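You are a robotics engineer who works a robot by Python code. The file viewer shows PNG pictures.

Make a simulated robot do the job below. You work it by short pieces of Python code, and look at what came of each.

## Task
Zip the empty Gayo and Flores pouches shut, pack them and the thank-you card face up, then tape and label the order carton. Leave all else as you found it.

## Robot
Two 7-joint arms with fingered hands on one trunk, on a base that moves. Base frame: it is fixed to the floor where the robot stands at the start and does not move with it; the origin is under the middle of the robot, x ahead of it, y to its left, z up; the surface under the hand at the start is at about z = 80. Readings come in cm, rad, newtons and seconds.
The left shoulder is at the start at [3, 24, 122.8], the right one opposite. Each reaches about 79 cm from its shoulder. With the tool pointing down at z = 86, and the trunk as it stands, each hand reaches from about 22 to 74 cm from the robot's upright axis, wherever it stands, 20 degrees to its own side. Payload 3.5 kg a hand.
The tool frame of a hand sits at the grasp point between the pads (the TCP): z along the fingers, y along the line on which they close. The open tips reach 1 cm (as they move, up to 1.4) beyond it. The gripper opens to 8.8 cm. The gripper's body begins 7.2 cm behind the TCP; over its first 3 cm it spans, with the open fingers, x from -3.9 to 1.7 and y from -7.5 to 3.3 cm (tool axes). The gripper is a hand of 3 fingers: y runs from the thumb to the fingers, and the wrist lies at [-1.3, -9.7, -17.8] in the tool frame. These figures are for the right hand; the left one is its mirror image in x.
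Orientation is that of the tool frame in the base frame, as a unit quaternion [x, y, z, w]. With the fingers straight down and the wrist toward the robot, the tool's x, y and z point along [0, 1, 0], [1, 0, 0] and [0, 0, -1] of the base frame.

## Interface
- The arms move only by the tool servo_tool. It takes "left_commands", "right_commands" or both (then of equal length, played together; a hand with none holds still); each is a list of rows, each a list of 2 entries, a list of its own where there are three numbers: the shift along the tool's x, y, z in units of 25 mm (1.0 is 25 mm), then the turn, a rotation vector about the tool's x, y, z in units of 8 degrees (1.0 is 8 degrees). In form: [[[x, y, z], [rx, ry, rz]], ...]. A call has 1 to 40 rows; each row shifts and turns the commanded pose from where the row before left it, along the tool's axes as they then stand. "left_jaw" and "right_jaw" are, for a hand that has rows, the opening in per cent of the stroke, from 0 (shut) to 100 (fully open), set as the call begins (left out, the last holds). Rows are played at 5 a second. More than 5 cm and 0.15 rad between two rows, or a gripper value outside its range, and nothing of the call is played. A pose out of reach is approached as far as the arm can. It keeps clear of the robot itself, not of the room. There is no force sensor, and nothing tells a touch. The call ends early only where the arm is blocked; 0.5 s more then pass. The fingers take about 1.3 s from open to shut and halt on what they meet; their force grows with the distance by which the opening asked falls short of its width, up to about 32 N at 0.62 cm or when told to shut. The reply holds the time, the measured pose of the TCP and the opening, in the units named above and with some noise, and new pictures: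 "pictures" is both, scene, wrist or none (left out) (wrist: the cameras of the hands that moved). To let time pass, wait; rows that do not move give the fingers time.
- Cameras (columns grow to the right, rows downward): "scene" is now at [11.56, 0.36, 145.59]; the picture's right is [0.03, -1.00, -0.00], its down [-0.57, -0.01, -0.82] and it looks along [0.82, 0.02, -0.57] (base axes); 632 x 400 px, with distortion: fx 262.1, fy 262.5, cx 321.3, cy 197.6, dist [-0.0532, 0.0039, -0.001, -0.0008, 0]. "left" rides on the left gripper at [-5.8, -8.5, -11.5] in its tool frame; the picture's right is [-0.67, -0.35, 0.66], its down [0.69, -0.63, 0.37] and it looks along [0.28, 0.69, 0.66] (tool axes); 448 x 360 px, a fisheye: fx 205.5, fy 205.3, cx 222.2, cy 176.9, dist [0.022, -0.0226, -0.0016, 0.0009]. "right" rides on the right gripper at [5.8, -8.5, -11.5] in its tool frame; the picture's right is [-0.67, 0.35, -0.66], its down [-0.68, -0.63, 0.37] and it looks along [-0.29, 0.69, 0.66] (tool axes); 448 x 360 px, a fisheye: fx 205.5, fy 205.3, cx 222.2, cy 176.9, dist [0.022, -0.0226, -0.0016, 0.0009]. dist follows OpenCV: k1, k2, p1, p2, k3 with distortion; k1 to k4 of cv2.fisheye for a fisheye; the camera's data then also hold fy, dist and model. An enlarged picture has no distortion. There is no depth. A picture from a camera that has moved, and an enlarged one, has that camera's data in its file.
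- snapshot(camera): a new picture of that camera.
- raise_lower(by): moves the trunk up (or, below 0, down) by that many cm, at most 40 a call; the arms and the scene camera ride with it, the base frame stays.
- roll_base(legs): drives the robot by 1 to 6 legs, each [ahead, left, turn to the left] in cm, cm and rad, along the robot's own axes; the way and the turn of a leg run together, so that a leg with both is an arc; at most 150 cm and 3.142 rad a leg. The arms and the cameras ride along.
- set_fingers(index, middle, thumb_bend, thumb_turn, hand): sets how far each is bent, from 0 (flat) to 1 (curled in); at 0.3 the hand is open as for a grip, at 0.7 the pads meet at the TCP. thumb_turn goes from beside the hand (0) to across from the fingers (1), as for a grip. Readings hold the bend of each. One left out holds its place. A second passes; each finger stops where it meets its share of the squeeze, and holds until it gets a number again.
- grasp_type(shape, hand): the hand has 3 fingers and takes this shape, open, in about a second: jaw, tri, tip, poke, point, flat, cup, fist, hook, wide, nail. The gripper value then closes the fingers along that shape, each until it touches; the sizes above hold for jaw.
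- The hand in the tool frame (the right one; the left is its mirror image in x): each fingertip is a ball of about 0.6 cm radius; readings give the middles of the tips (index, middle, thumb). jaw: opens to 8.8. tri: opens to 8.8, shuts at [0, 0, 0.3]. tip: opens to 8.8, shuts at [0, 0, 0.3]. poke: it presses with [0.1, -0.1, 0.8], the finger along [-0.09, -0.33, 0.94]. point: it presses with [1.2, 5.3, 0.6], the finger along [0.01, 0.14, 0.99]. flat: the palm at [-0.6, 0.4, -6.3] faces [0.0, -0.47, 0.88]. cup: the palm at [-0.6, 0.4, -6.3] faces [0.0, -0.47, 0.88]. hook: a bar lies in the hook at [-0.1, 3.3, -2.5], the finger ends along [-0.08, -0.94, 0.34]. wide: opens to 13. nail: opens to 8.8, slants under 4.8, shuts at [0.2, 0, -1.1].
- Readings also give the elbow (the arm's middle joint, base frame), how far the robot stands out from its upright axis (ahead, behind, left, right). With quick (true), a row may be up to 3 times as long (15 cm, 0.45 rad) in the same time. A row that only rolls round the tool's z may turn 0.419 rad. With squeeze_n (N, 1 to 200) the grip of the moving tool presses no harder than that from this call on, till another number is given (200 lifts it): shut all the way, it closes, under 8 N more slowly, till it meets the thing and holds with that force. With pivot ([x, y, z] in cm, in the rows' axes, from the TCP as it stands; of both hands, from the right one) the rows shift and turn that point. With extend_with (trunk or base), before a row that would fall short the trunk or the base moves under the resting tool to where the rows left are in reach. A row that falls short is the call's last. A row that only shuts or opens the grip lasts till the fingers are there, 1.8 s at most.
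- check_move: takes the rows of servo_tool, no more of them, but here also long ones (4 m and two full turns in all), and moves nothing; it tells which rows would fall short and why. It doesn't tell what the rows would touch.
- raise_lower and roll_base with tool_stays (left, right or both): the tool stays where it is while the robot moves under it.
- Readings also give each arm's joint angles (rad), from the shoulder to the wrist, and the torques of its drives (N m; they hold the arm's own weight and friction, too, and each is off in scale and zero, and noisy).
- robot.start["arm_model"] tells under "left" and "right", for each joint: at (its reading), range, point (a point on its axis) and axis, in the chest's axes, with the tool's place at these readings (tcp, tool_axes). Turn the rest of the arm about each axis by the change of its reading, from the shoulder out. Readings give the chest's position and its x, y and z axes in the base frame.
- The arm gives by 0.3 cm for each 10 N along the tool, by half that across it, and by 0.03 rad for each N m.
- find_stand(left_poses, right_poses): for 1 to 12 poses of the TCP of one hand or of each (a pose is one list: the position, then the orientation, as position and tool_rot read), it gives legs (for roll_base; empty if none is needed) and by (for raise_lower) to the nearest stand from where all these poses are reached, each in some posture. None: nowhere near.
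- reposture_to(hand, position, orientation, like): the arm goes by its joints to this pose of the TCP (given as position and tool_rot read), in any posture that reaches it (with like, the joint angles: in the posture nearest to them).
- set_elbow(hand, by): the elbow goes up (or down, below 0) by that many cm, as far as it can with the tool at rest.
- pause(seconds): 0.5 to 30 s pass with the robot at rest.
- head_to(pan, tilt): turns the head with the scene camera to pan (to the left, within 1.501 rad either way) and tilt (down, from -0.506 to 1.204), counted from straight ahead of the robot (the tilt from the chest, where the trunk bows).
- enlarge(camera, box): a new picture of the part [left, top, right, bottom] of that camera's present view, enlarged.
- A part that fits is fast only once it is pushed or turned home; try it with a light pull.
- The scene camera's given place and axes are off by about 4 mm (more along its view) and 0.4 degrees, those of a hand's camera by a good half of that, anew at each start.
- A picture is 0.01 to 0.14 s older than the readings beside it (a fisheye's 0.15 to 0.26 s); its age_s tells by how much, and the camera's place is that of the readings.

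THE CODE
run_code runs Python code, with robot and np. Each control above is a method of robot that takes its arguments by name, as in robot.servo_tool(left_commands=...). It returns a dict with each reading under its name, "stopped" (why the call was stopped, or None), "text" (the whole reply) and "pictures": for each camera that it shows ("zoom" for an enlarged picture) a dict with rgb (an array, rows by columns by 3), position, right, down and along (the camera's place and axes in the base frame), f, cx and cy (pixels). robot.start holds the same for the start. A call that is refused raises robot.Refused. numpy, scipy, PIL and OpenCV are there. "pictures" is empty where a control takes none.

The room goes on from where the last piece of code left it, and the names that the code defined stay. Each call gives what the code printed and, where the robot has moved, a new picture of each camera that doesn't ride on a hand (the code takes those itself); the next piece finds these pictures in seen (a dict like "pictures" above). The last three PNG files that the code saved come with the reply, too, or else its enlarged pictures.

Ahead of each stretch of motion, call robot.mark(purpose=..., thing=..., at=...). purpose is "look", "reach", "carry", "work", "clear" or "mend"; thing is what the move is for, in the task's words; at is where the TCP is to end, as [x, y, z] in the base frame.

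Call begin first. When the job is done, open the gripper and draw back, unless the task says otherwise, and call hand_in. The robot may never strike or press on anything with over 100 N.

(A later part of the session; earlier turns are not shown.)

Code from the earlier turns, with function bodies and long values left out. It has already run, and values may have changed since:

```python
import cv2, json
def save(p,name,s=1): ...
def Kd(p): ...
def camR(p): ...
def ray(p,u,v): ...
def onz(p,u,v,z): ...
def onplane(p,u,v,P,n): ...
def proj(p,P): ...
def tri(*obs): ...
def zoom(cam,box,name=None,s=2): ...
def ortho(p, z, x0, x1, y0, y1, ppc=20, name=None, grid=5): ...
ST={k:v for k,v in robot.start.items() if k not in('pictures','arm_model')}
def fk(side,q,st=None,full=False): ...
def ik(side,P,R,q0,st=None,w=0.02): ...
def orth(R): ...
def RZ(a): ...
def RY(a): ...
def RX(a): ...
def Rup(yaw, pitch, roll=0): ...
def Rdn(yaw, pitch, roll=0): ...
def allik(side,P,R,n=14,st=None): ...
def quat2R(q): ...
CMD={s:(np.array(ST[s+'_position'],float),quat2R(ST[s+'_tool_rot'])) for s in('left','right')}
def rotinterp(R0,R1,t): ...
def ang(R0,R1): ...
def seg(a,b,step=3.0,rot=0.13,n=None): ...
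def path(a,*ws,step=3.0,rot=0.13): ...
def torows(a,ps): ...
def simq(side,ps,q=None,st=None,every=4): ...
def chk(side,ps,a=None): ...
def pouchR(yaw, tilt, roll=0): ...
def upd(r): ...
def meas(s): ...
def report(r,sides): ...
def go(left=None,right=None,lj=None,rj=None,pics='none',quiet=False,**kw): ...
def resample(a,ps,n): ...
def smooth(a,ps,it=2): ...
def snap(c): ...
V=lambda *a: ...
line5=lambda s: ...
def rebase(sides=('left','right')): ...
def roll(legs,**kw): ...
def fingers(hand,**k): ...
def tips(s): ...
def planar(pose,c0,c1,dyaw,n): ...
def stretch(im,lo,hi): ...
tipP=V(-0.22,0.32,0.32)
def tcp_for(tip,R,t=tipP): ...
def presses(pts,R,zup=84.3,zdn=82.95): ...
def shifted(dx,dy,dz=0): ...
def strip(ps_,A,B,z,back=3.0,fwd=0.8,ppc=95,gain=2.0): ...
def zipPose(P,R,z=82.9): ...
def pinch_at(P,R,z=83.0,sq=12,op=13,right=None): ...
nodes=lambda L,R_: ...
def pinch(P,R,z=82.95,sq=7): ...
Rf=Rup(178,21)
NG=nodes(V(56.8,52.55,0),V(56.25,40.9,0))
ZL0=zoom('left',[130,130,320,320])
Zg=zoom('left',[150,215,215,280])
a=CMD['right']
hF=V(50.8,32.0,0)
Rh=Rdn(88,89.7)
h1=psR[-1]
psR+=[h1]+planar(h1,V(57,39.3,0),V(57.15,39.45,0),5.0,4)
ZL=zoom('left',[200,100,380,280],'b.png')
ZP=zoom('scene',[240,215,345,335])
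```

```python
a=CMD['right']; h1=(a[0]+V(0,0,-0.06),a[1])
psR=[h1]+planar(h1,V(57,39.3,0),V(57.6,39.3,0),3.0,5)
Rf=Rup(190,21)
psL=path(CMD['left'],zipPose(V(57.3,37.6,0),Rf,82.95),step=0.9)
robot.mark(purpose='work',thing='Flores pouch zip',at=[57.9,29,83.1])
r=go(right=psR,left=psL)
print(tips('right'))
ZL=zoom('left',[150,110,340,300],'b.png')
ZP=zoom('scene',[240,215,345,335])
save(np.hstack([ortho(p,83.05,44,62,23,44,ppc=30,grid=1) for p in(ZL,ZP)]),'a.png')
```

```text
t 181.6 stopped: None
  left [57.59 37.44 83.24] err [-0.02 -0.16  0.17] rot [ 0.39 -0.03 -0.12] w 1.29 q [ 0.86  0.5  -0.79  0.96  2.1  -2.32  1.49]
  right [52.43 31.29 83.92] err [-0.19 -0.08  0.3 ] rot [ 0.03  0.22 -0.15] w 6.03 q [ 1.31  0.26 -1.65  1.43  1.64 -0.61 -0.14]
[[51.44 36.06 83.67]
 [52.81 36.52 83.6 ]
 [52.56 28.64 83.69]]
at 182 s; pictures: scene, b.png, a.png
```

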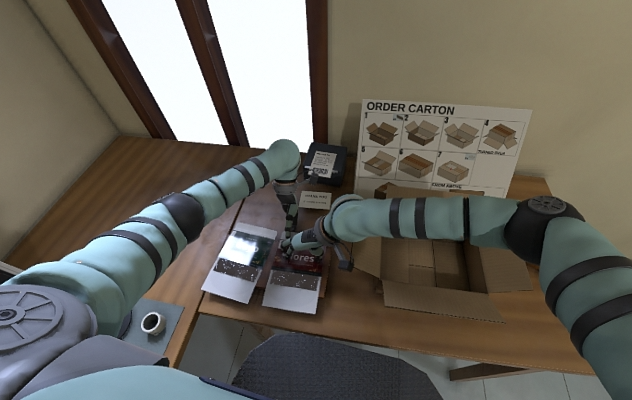

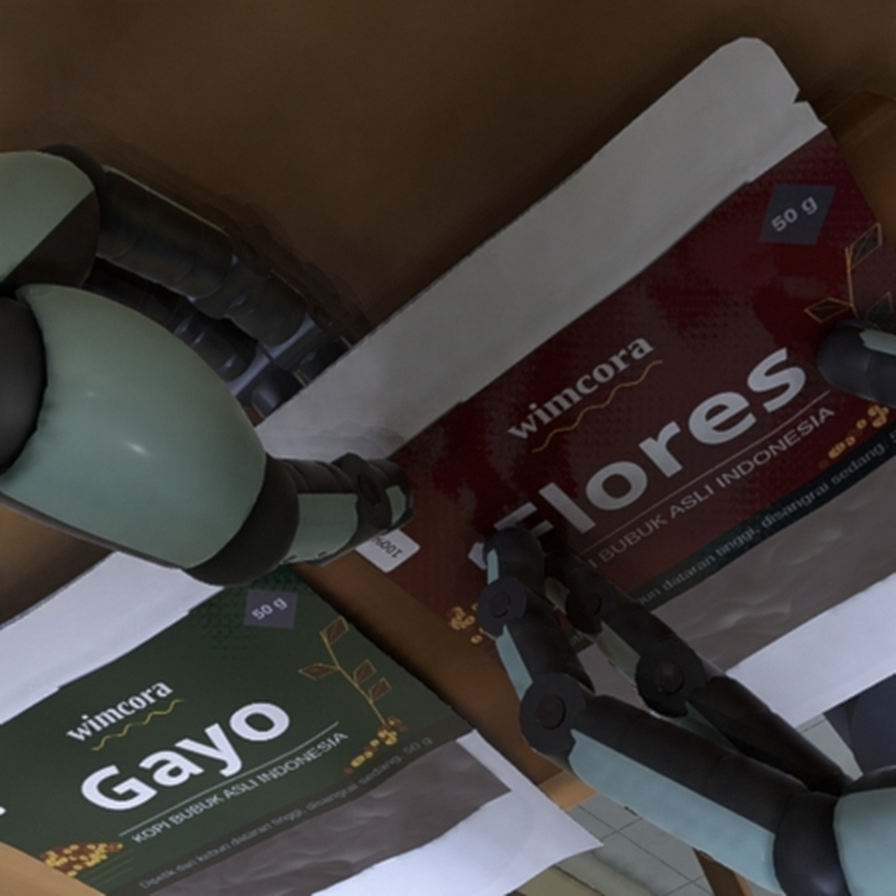

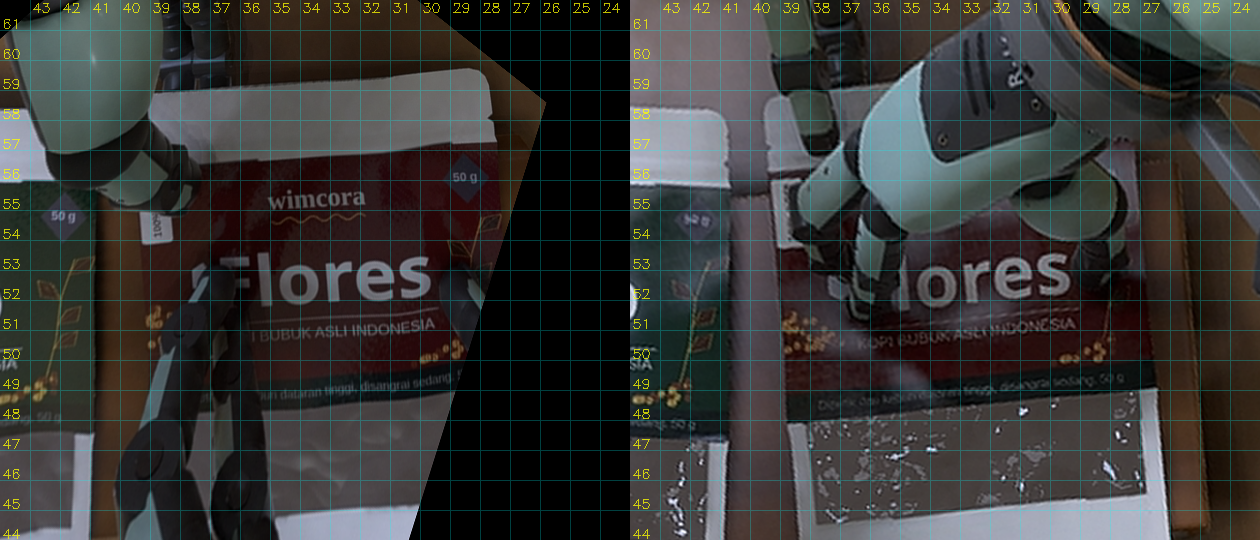

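```python
NF=nodes(V(56.95,39.5,0),V(57.95,27.6,0))
go(right=[(CMD['right'][0]+V(0,0,0.08),CMD['right'][1])],left=[zipPose(NF[0]+V(0,0.2,0),Rf,82.95)],quiet=True)
for k in (0,1,2): pinch(NF[k]+V(0,0.2 if k==0 else 0.08,0),Rf); print(ST['right_width'])
Rf=Rup(195,21)
go(left=path(CMD['left'],zipPose(NF[3]+V(0,0.08,0),Rf,82.95),step=0.9),quiet=True)
print(tips('right'))
ZL=zoom('left',[130,130,320,320],'b.png')
save(ortho(ZL,83.05,48,62,24,42,ppc=40,grid=1),'a.png')
```

```text
184.5 [ 0.01 -0.07  0.12] [[-0.58, 0.5, 0.39], [0.87, 0.3, 0.57], [0.05, -0.69, 0.39]] 1.46
5.89
187.6 [-0.18 -0.08  0.07] [[-0.59, 0.15, 0.31], [0.88, 0.12, 0.37], [0.02, -0.57, 0.45]] 1.21
5.95
190.5 [-0.06 -0.18  0.15] [[-0.56, 0.31, 0.38], [1.09, 0.33, 0.5], [0.13, -0.72, 0.36]] 1.47
5.95
[[51.5  36.02 83.62]
 [52.9  36.32 83.57]
 [52.75 28.63 83.67]]
at 192 s; pictures: scene, b.png, a.png
```

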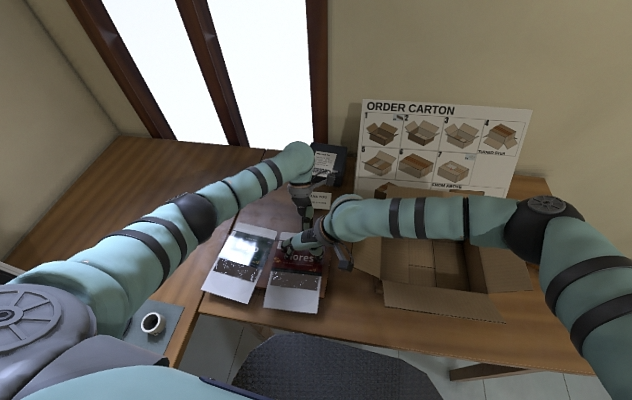

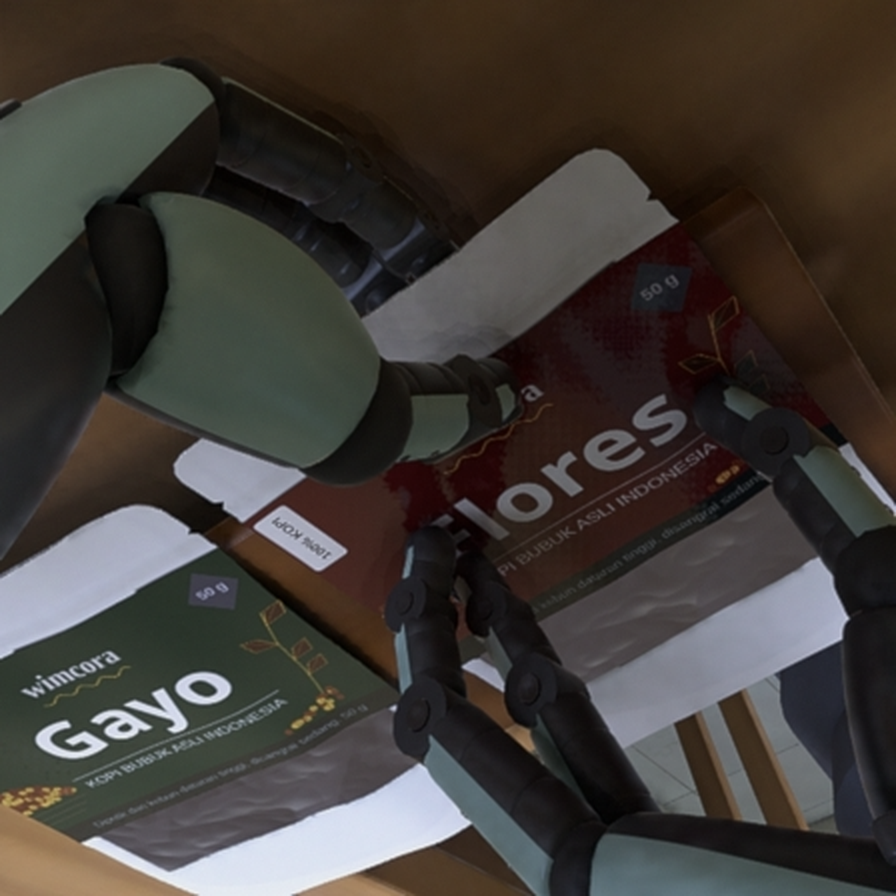

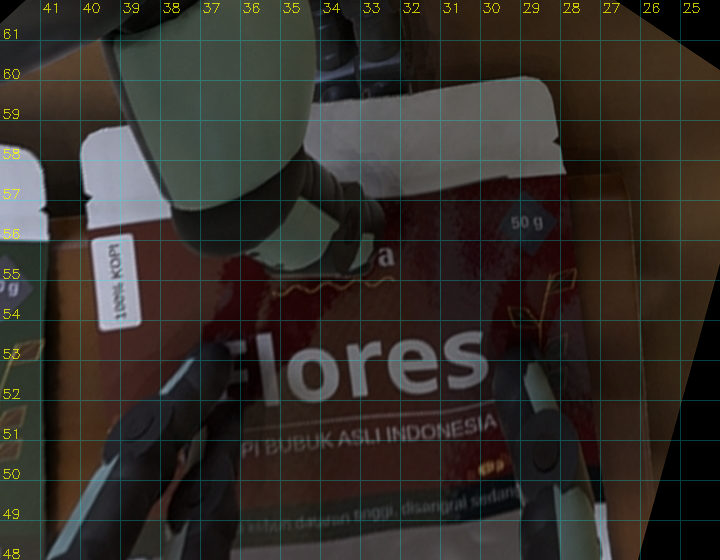

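```python
NF=nodes(V(56.95,39.85,0),V(58.25,28.0,0)); Rf=Rup(198,21)
chk('left',[zipPose(NF[k],Rf,82.95) for k in(3,4,5)])
for k in (3,4): pinch(NF[k]+V(0,0.08,0),Rf); print(ST['right_width'])
go(left=path(CMD['left'],zipPose(NF[5],Rf,82.95),step=0.9),quiet=True)
ZL0=zoom('left',[130,130,320,320])
pinch(NF[5],Rf)
ZL=zoom('left',[130,130,320,320],'b.png')
save(np.hstack([ortho(z_,83.05,48,62,24,42,ppc=36,grid=1) for z_ in(ZL0,ZL)]),'a.png')
```

```text
every row is in reach
left fingertips at the last pose, as now bent (base frame): [[58.8, 29.2, 81.8], [58.3, 30.5, 81.9], [57.8, 29.4, 84.3]]
194.7 [ 0.15 -0.13  0.11] [[-0.58, 0.58, 0.46], [0.94, 0.13, 0.58], [0.05, -0.65, 0.42]] 1.33
5.97
197.7 [ 0.05 -0.11  0.12] [[-0.54, 0.38, 0.44], [0.9, 0.05, 0.53], [0.06, -0.65, 0.42]] 1.26
6.02
200.8 [-0.03 -0.24  0.05] [[-0.52, 0.29, 0.47], [0.95, 0.23, 0.4], [0.33, -0.73, 0.4]] 1.34
at 201 s; pictures: scene, b.png, a.png
```

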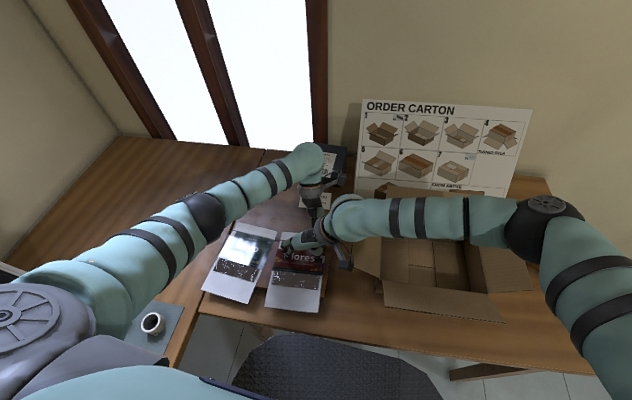

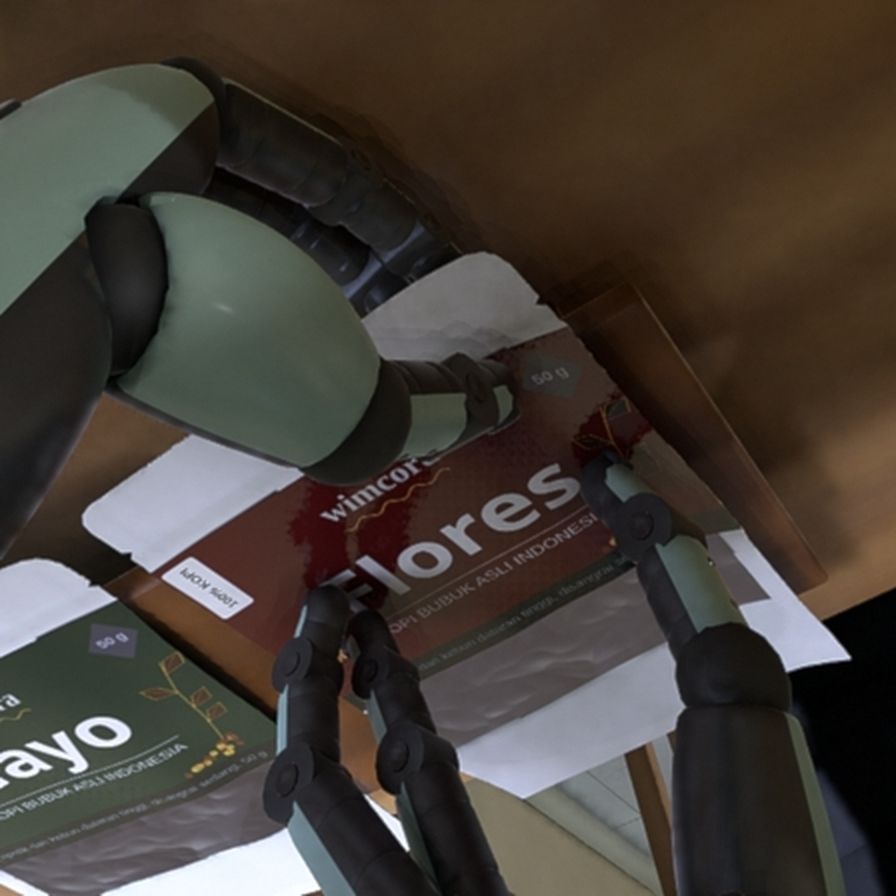

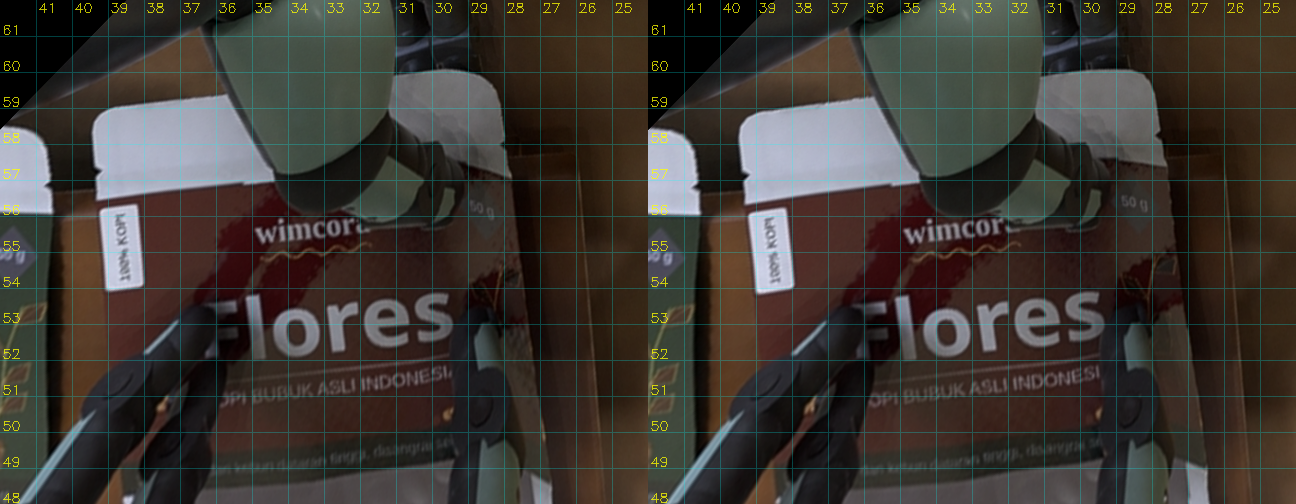

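```python
Ll=snap('left'); print(Ll['position'])
Zf=zoom('left',[148,220,208,280]); Zg1=zoom('left',[100,265,160,325]); Zg2=zoom('left',[80,285,130,335])
im=strip([Zf],V(60.2,28.0),V(58.9,39.7),83.05,gain=1.2,back=2.8,fwd=0.5)
save(cv2.resize(im,None,fx=1,fy=2.5,interpolation=cv2.INTER_CUBIC),'a.png')
save(Zf,'b.png'); save(Zg1,'c.png')
```

```text
[67.48 26.31 95.2 ]
at 203 s; pictures: a.png, b.png, c.png
```

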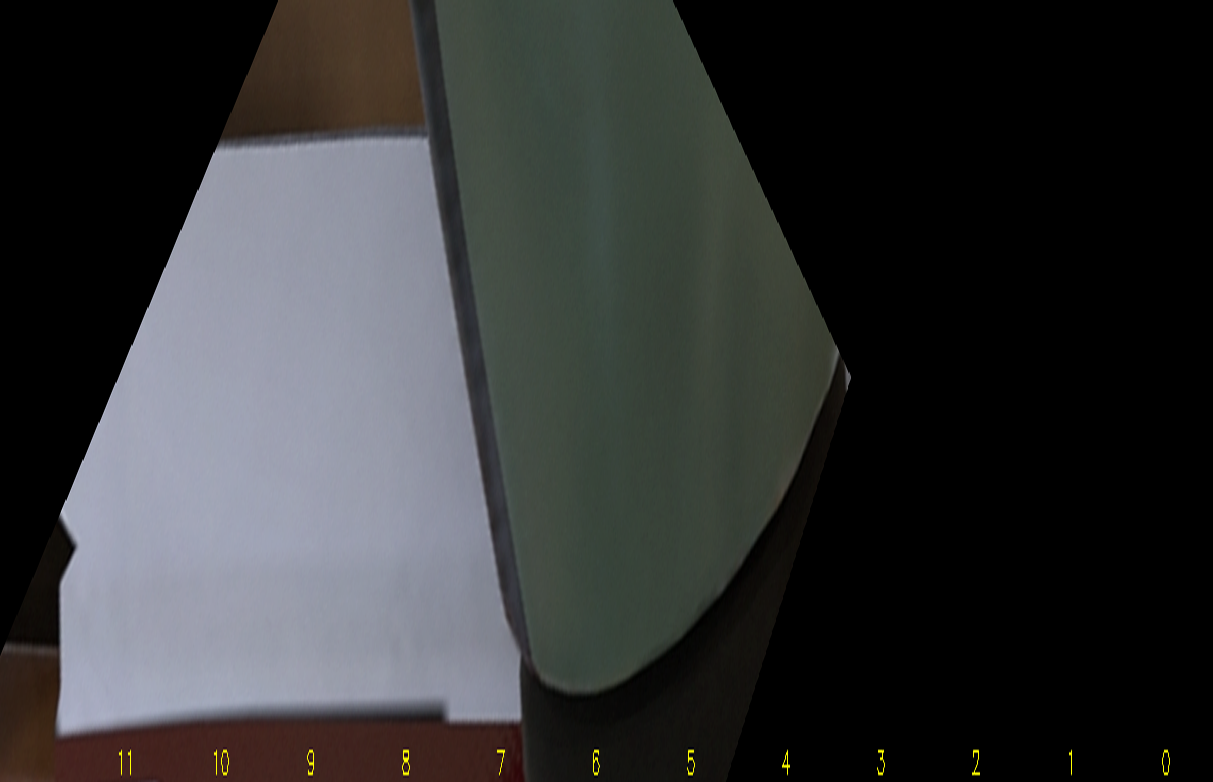

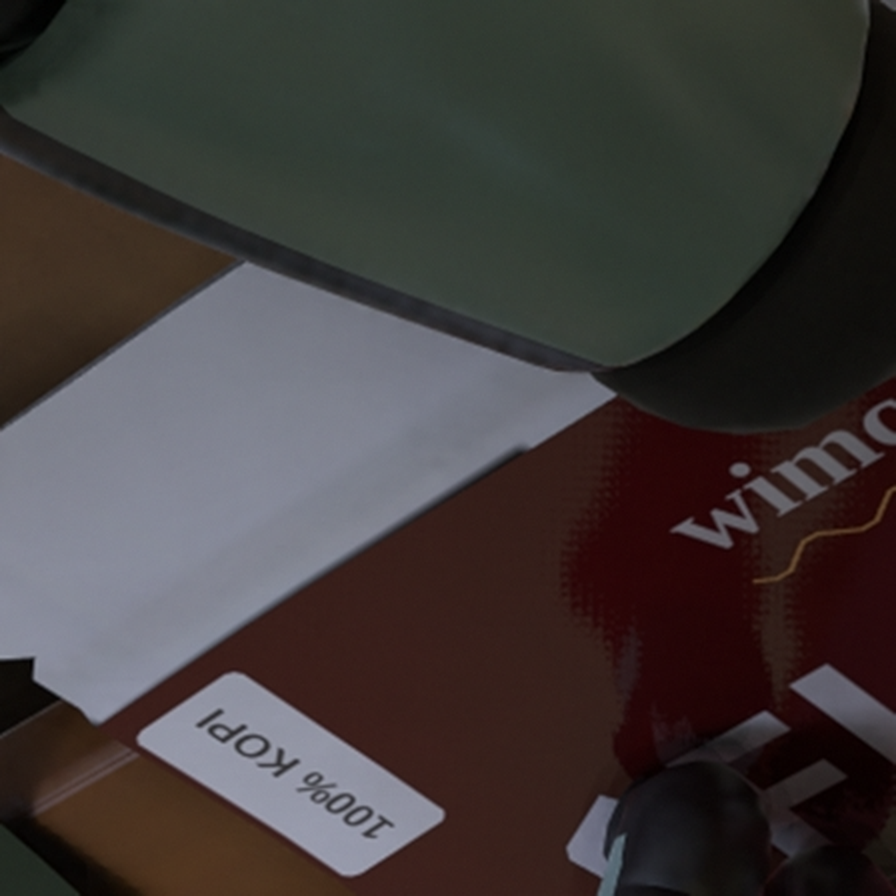

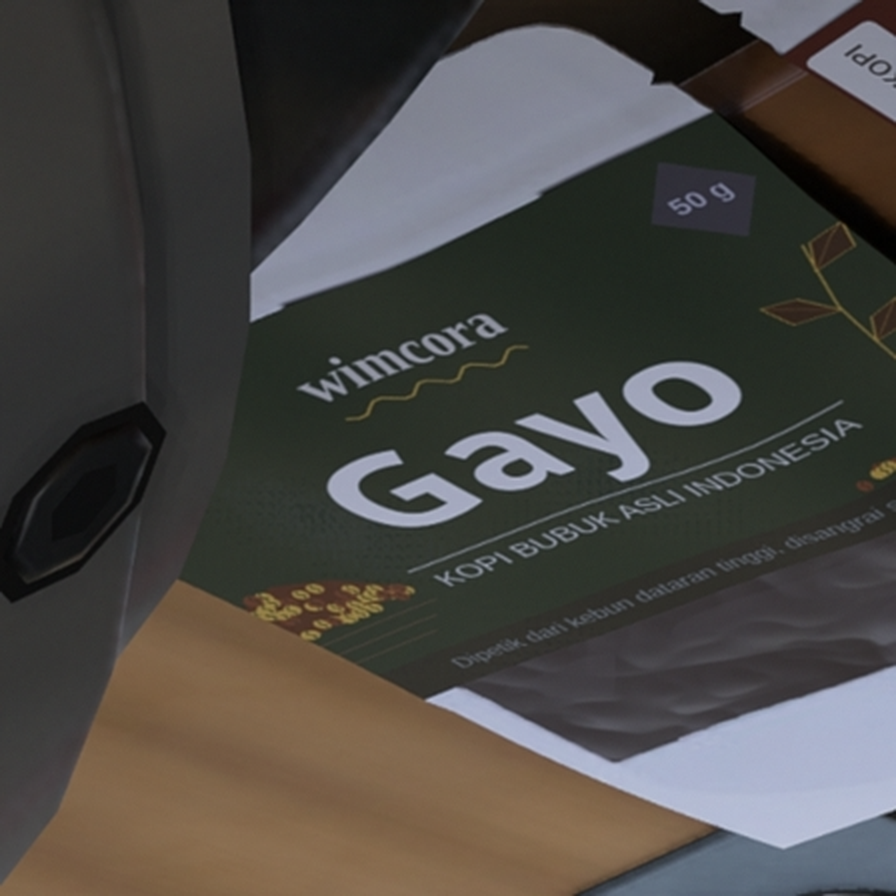

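```python
a=CMD['right']; h1=(a[0]+V(0,0,-0.14),a[1])
robot.mark(purpose='work',thing='Flores pouch',at=list(h1[0]+V(-2.8,-0.4,0)))
r=go(right=[h1]+path(h1,(h1[0]+V(-2.8,-0.4,0),h1[1],0.5)))
print(tips('right'))
a=CMD['right']; b=CMD['left']
Rhome=Rdn(10,90)
psR=smooth(a,path(a,(a[0]+V(0,0,1.6),a[1],0.8),(V(46,27,92),Rdn(75,88)),(V(43,16,100),Rdn(50,88)),(V(44,-8,101),Rhome,3.5)),2)
Rn=Rdn(5,91.5)
psL=[b]*2+smooth(b,path(b,(b[0]+V(0.8,0.5,3),Rup(195,35),1.5),(V(57,32,89),Rup(190,60),1.0),(V(53,30,87),Rn,1.0),rot=0.09),2)
chk('right',psR); chk('left',psL); print(len(psR),len(psL))
robot.mark(purpose='reach',thing='Flores pouch zip',at=[52,29.5,85])
r=go(right=psR,left=psL,lj=50,pics='wrist')
ZP=zoom('scene',[195,205,345,335]); ZL=zoom('left',[130,90,330,290],'b.png')
save(np.hstack([ortho(p,83.05,34,62,22,56,ppc=20,grid=1) for p in(ZL,ZP)]),'a.png')
print(tips('left'),ST['left_bend'])
```

```text
t 205.0 stopped: None
  right [49.77 31.02 83.77] err [-0.05  0.05  0.21] rot [-0.29 -0.15 -0.27] w 6.06 q [ 1.33  0.28 -1.7   1.54  1.46 -0.58  0.06]
[[48.79 35.79 83.49]
 [50.16 36.03 83.43]
 [50.33 28.37 83.54]]
right hand would fall short: row 10, 11, 12, 13, 14, 15, 16, 17 (row 10: joint 4 at its end (1 is at the shoulder); short by 2.8 cm and 0.087 rad; the last pose is in reach with the trunk moved by 10.0 cm; with extend_with the robot looks for a place from which the rows are in reach)
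right fingertips at the last pose, as now bent (base frame): [[48.4, -6.7, 100.8], [48.8, -8.1, 100.7], [41.1, -8.8, 100.8]]
left hand would fall short: row 11, 12, 13, 14, 15, 16 (row 11: the arm would meet the other arm; short by 0.6 cm and 0.087 rad; another posture of the arm reaches the last pose; with extend_with the robot looks for a place from which the rows are in reach)
left fingertips at the last pose, as now bent (base frame): [[54.3, 29.5, 86.7], [54.2, 30.9, 86.6], [51.6, 29.8, 86.8]]
17 16
time_s: 208.0
left_position: [56.91, 31.63, 88.77]
left_tool_rot: [0.619, 0.741, -0.199, -0.168]
left_width: 4.48
left_shape: jaw
left_bend: [0.5, 0.5, 0.49, 1.0]
left_fingertips: [[-0.45, 2.81, 0.33], [0.84, 2.84, 0.33], [0.08, -2.91, 0.27]]
left_joint angles: [0.73, 0.667, -0.803, 1.864, 1.578, -2.131, 1.937]
left_joint torques: [9.84, 2.35, 6.57, 3.26, 0.0, -0.07, -0.02]
left_elbow: [40.59, 55.97, 105.54]
right_position: [43.49, 17.85, 98.51]
right_tool_rot: [0.308, 0.951, 0.017, 0.007]
right_width: 6.08
right_shape: fingers
right_bend: [0.31, 0.3, 0.51, 1.0]
right_fingertips: [[0.5, 4.84, 0.28], [-0.89, 4.95, 0.34], [0.03, -2.86, 0.18]]
right_joint angles: [0.712, 0.525, -0.979, 2.515, 1.185, -1.958, 1.314]
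right_joint torques: [8.65, 0.91, 2.8, 2.93, -0.35, 0.07, 0.18]
right_elbow: [40.48, -16.57, 102.57]
right hand out of reach, approached as far as the arm can: row 10 (row 10: joint 4 at its end (1 is at the shoulder); short by 2.6 cm and 0.087 rad)
left joints allow a turn about the tool's z of: [2.443, -1.396]
right joints allow a turn about the tool's z of: [0.0, -5.411]
trunk travel left (down, up): [-30.5, 14.9]
robot x, y, heading: [17.03, 17.91, 0.002]
stands out: [46.7, 25.9, 45.6, 41.7]
chest position: [16.03, 17.96, 123.02]
chest axes: [[0.998, 0.0009, -0.063], [-0.0009, 1.0, -0.0007], [0.063, 0.0007, 0.998]]
head pan, tilt: [0.25, 0.85]
t 208.0 stopped: None
  left [56.91 31.63 88.77] err [3.91 1.63 1.77] rot [-3.65 28.47  5.14] w 4.48 q [ 0.73  0.67 -0.8   1.86  1.58 -2.13  1.94]
  right [43.49 17.85 98.51] err [-0.51 25.85 -2.49] rot [ 1.   -1.91 44.1 ] w 6.08 q [ 0.71  0.53 -0.98  2.52  1.19 -1.96  1.31]
[[59.22 31.59 87.07]
 [59.01 32.87 87.06]
 [54.29 31.24 90.  ]] [0.5, 0.5, 0.49, 1.0]
at 208 s; pictures: scene, b.png, a.png
```

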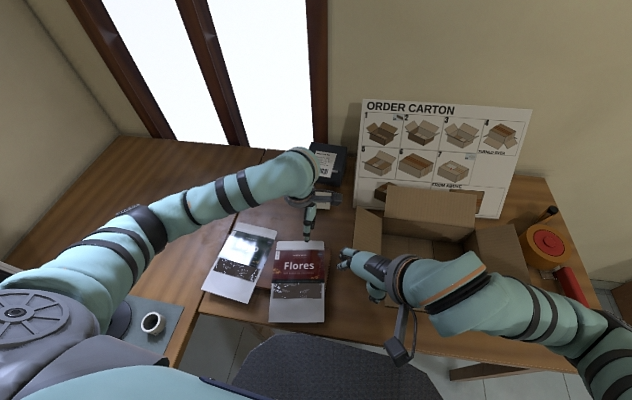

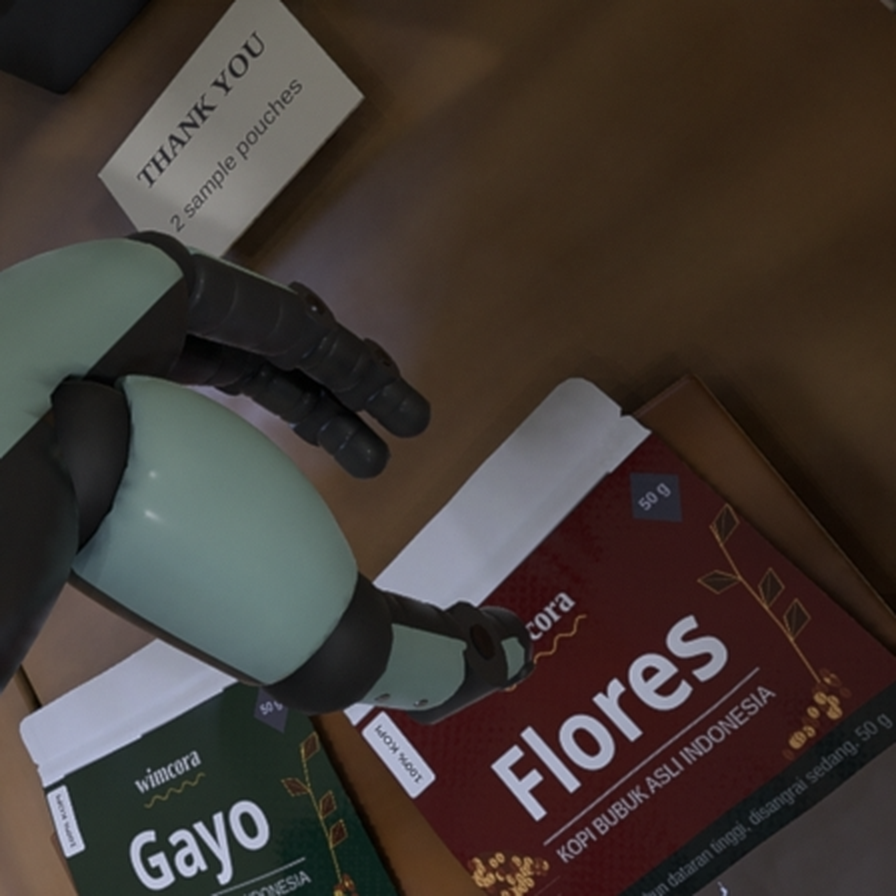

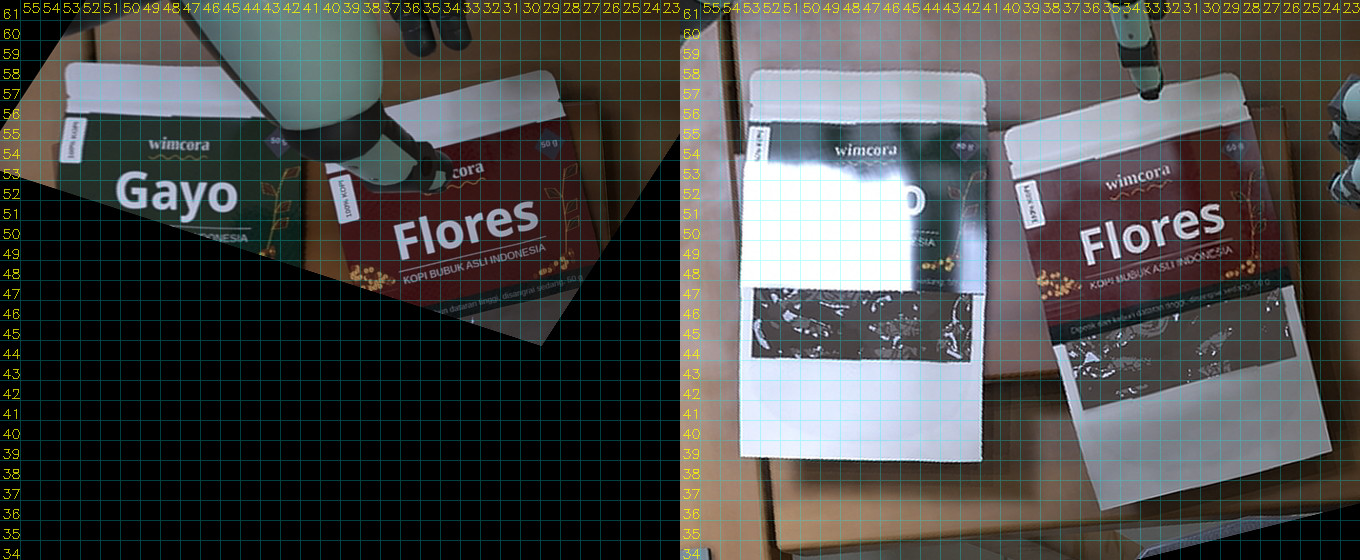

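```python
import inspect
p=snap('scene'); save(p,'s.png',2)
print({k:v for k,v in ST.items() if k not in('pictures','text')})
```

```text
{'stopped': None, 'time_s': 208.0, 'left_position': [56.91, 31.63, 88.77], 'left_tool_rot': [0.619, 0.741, -0.199, -0.168], 'left_width': 4.48, 'left_shape': 'jaw', 'left_bend': [0.5, 0.5, 0.49, 1.0], 'left_fingertips': [[-0.45, 2.81, 0.33], [0.84, 2.84, 0.33], [0.08, -2.91, 0.27]], 'left_joint angles': [0.73, 0.667, -0.803, 1.864, 1.578, -2.131, 1.937], 'left_joint torques': [9.84, 2.35, 6.57, 3.26, 0.0, -0.07, -0.02], 'left_elbow': [40.59, 55.97, 105.54], 'right_position': [43.49, 17.85, 98.51], 'right_tool_rot': [0.308, 0.951, 0.017, 0.007], 'right_width': 6.08, 'right_shape': 'fingers', 'right_bend': [0.31, 0.3, 0.51, 1.0], 'right_fingertips': [[0.5, 4.84, 0.28], [-0.89, 4.95, 0.34], [0.03, -2.86, 0.18]], 'right_joint angles': [0.712, 0.525, -0.979, 2.515, 1.185, -1.958, 1.314], 'right_joint torques': [8.65, 0.91, 2.8, 2.93, -0.35, 0.07, 0.18], 'right_elbow': [40.48, -16.57, 102.57], 'trunk travel left (down, up)': [-30.5, 14.9], 'robot x, y, heading': [17.03, 17.91, 0.002], 'stands out': [46.7, 25.9, 45.6, 41.7], 'chest position': [16.03, 17.96, 123.02], 'chest axes': [[0.998, 0.0009, -0.063], [-0.0009, 1.0, -0.0007], [0.063, 0.0007, 0.998]], 'head pan, tilt': [0.25, 0.85], "left joints allow a turn about the tool's z of": [2.443, -1.396], "right joints allow a turn about the tool's z of": [0.0, -5.411], 'right hand out of reach, approached as far as the arm can': 'row 10 (row 10: joint 4 at its end (1 is at the shoulder); short by 2.6 cm and 0.087 rad)'}
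at 208 s; pictures: s.png
```

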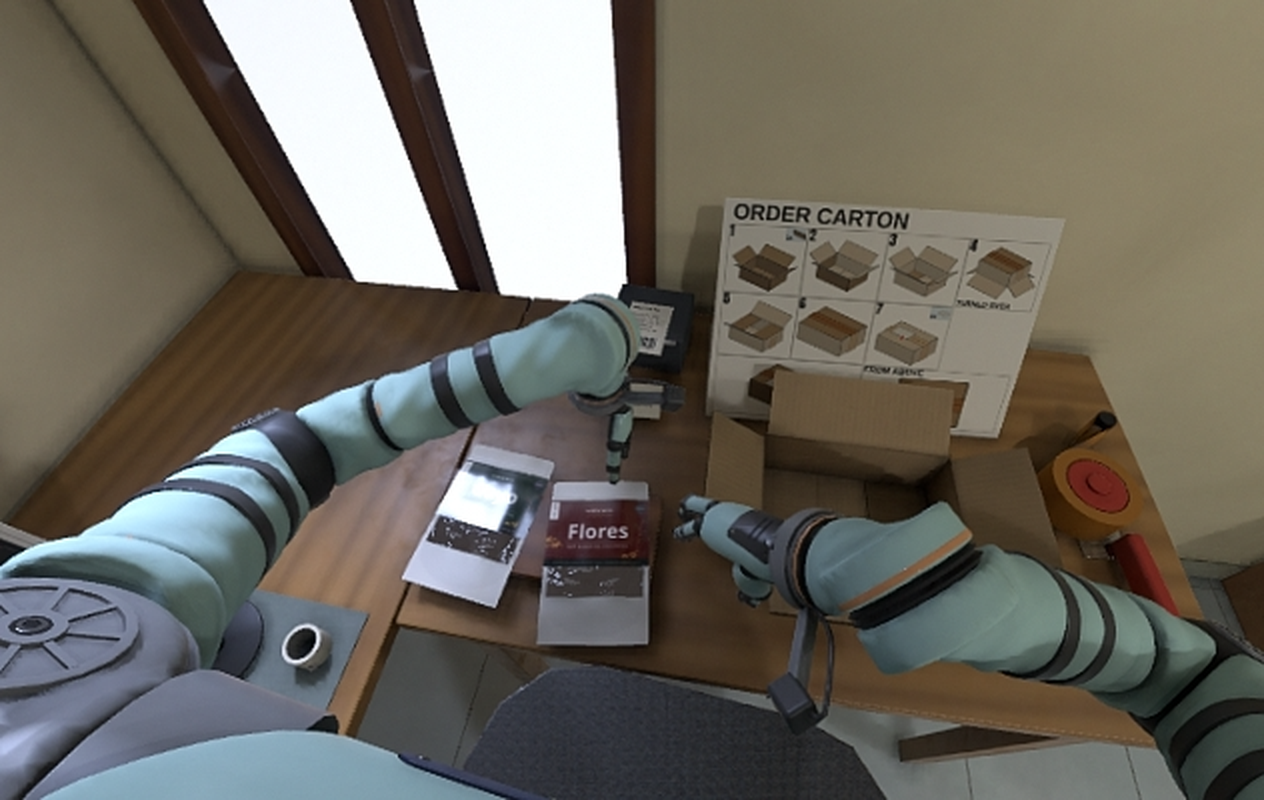

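```python
Z1=zoom('scene',[190,205,345,335],'z1.png')
ortho(Z1,83.0,32,62,18,58,ppc=28,name='o1.png',grid=2)
L1=snap('left'); save(L1,'l.png',2)
print(robot.start['text'][:3000])
```

```text
time_s: 0.0
left_position: [36.77, 28.09, 96.1]
left_tool_rot: [0.707, 0.707, 0.0, 0.0]
left_width: 8.77
left_shape: jaw
left_bend: [0.3, 0.3, 0.3, 0.97]
left_fingertips: [[-0.47, 4.89, 0.25], [0.92, 5.01, 0.31], [0.0, -5.07, 0.11]]
left_joint angles: [0.07, 0.497, 0.033, 2.424, 1.145, -2.138, 1.105]
left_joint torques: [4.19, 3.19, 3.24, 4.1, -0.08, 0.19, -0.03]
left_elbow: [6.51, 38.61, 96.06]
right_position: [46.42, -11.05, 98.23]
right_tool_rot: [0.707, 0.707, -0.001, 0.0]
right_width: 8.76
right_shape: jaw
right_bend: [0.3, 0.3, 0.3, 0.97]
right_fingertips: [[0.55, 4.87, 0.23], [-0.96, 5.06, 0.26], [0.1, -4.98, 0.16]]
right_joint angles: [0.464, -0.127, -0.164, 2.046, 0.592, -2.278, 1.021]
right_joint torques: [9.32, -1.88, -0.37, 4.15, -0.19, 0.15, 0.16]
right_elbow: [16.9, -18.35, 96.32]
trunk travel left (down, up): [-30.5, 15.0]
robot x, y, heading: [-0.17, 0.05, 0.001]
stands out: [52.9, 23.0, 45.4, 30.6]
chest position: [-0.91, 0.01, 123.01]
chest axes: [[0.998, -0.0001, -0.0626], [0.0, 1.0, -0.0009], [0.0626, 0.0009, 0.998]]
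head pan, tilt: [0.024, 0.55]
at 208 s; pictures: z1.png, o1.png, l.png
```

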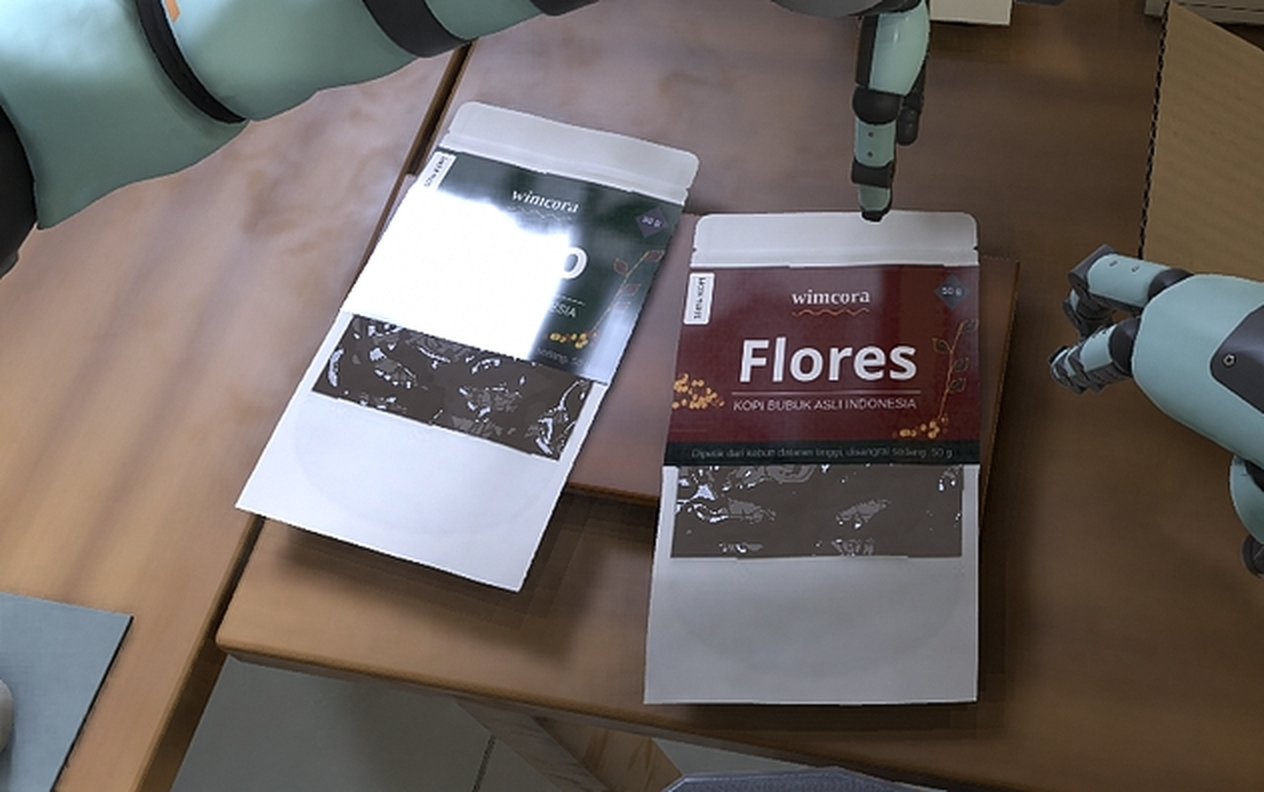

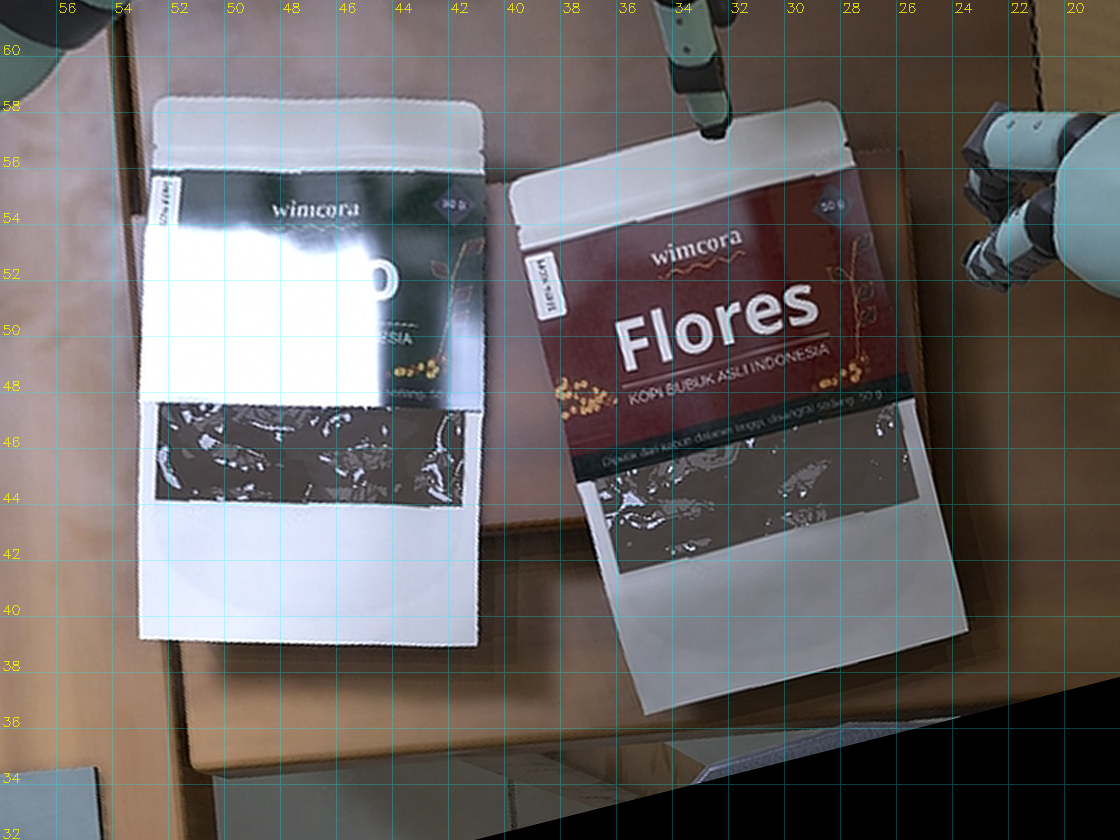

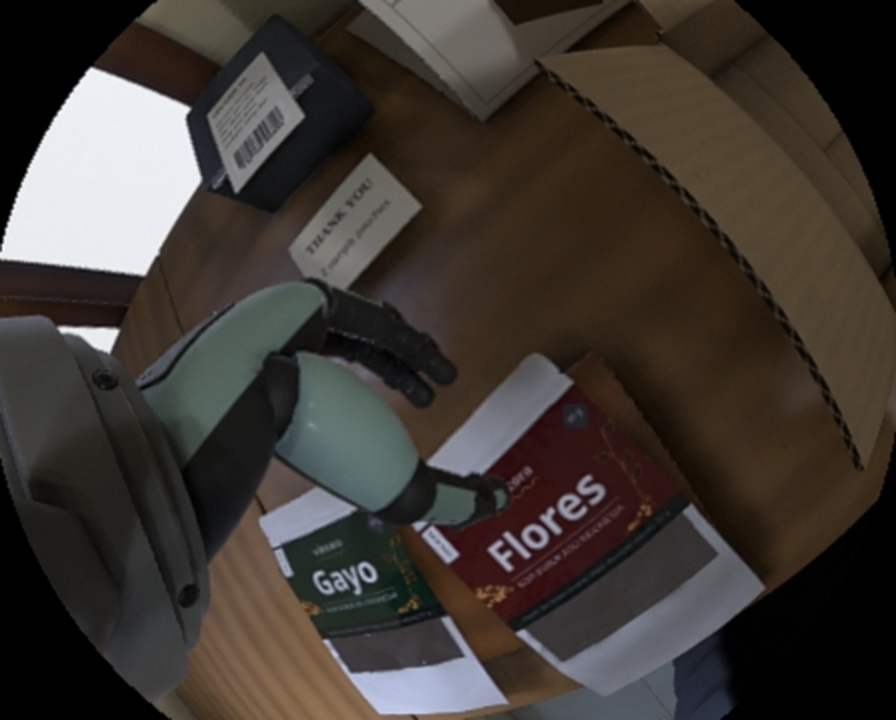

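```python
def o2w(u,v,x1=62,y1=58,ppc=28): return np.array([x1-v/ppc,y1-u/ppc])
for n,(u,v) in dict(FL=(518,223),FR=(849,147),GL=(153,146),GR=(484,152),FbL=(645,714),FbR=(969,630),GbL=(139,638),GbR=(477,646),bFR=(903,150),bM=(495,184),bL=(133,216)).items(): print(n,o2w(u,v))
rebase()
pr=path(CMD['right'],(V(52,12,100),Rdn(38,86)),(V(57,-4,100.5),Rdn(5,84)),(V(54,-23,100.5),Rdn(-15,84)),step=3.5)
pr=smooth(CMD['right'],pr,2)
r=chk('right',pr); simq('right',pr)
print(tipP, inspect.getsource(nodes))
```

```text
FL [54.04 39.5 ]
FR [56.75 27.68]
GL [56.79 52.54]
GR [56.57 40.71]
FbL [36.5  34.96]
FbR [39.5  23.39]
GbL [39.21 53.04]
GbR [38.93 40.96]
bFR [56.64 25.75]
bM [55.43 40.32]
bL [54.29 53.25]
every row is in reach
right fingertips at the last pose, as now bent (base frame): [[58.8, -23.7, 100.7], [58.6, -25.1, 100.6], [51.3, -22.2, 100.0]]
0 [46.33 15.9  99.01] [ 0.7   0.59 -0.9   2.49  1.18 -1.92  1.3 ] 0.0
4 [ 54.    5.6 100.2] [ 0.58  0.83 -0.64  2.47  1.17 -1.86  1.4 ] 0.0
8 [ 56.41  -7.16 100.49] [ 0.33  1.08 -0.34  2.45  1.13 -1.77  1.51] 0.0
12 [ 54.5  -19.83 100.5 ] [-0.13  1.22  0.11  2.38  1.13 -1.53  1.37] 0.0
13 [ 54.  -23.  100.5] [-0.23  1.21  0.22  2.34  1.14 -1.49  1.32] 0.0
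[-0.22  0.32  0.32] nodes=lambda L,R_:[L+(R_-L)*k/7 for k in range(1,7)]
at 208 s; pictures: scene
```

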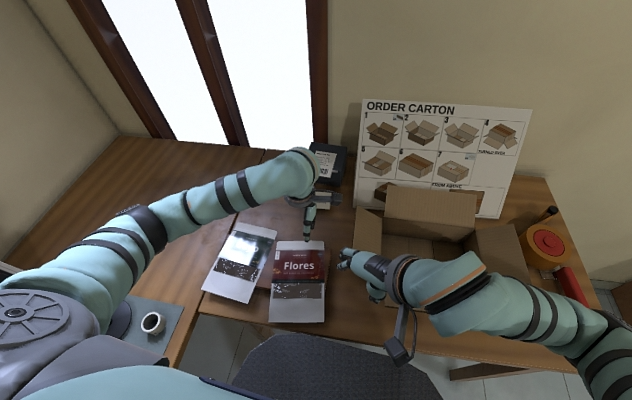

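```python
tF=np.array([0.2,2.82,0.33])
def zpt(L,R_,s):
    L=np.array(L,float);R_=np.array(R_,float); u=(R_-L)/np.linalg.norm(R_-L); f=np.array([-u[1],u[0]]); c=(L+R_)/2
    return c+u*(s-6)-0.15*f, np.degrees(np.arctan2(f[1],f[0]))
def prs(L,R_,s,z):
    p,yaw=zpt(L,R_,s); return tcp_for(V(p[0],p[1],z),Rdn(yaw,91.5),tF)
FL_,FR_=(54.05,39.55),(56.77,27.75)
print(zpt(FL_,FR_,1.9))
pl=[CMD['left']]*3+path(CMD['left'],prs(FL_,FR_,1.9,86.5),step=1.2,rot=.07)
pl+=path(pl[-1],prs(FL_,FR_,1.9,84.3)+(1.1,),prs(FL_,FR_,1.9,82.5)+(0.6,))
r=chk('left',pl); print(len(pl),len(pr))
if 'every row' in r['text']:
    robot.mark(purpose='work',thing='Flores pouch zip',at=list(pl[-1][0]))
    r=go(left=pl,right=pr,pics='wrist')
    print(tips('left'),ST['left_joint torques'],ST['left_bend'])
    Z1=zoom('scene',[190,205,345,335],'z1.png'); save(r['pictures']['left'],'l.png',2); save(r['pictures']['right'],'r.png',2)
```

```text
(array([54.34, 37.61]), np.float64(12.980431157268761))
every row is in reach
left fingertips at the last pose, as now bent (base frame): [[54.6, 36.9, 82.4], [54.3, 38.3, 82.4], [48.9, 36.1, 82.6]]
16 14
t 212.5 stopped: None
  left [51.86 36.47 83.77] err [ 0.21 -0.32  0.87] rot [ 0.21 -1.07 -0.07] w 4.32 q [ 0.36  0.84 -0.96  2.23  0.65 -1.84  2.01]
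  right [ 54.   -23.05 100.58] err [ 0.   -0.05  0.08] rot [0.21 0.   0.2 ] w 6.08 q [-0.24  1.28  0.2   2.33  1.13 -1.43  1.36]
[[54.7  36.66 83.42]
 [54.14 37.89 83.52]
 [49.03 35.79 83.59]] [-1.32, 2.96, -3.49, -2.06, 1.87, 0.72, -0.08] [0.5, 0.53, 0.5, 1.0]
at 213 s; pictures: scene, z1.png, l.png, r.png
```

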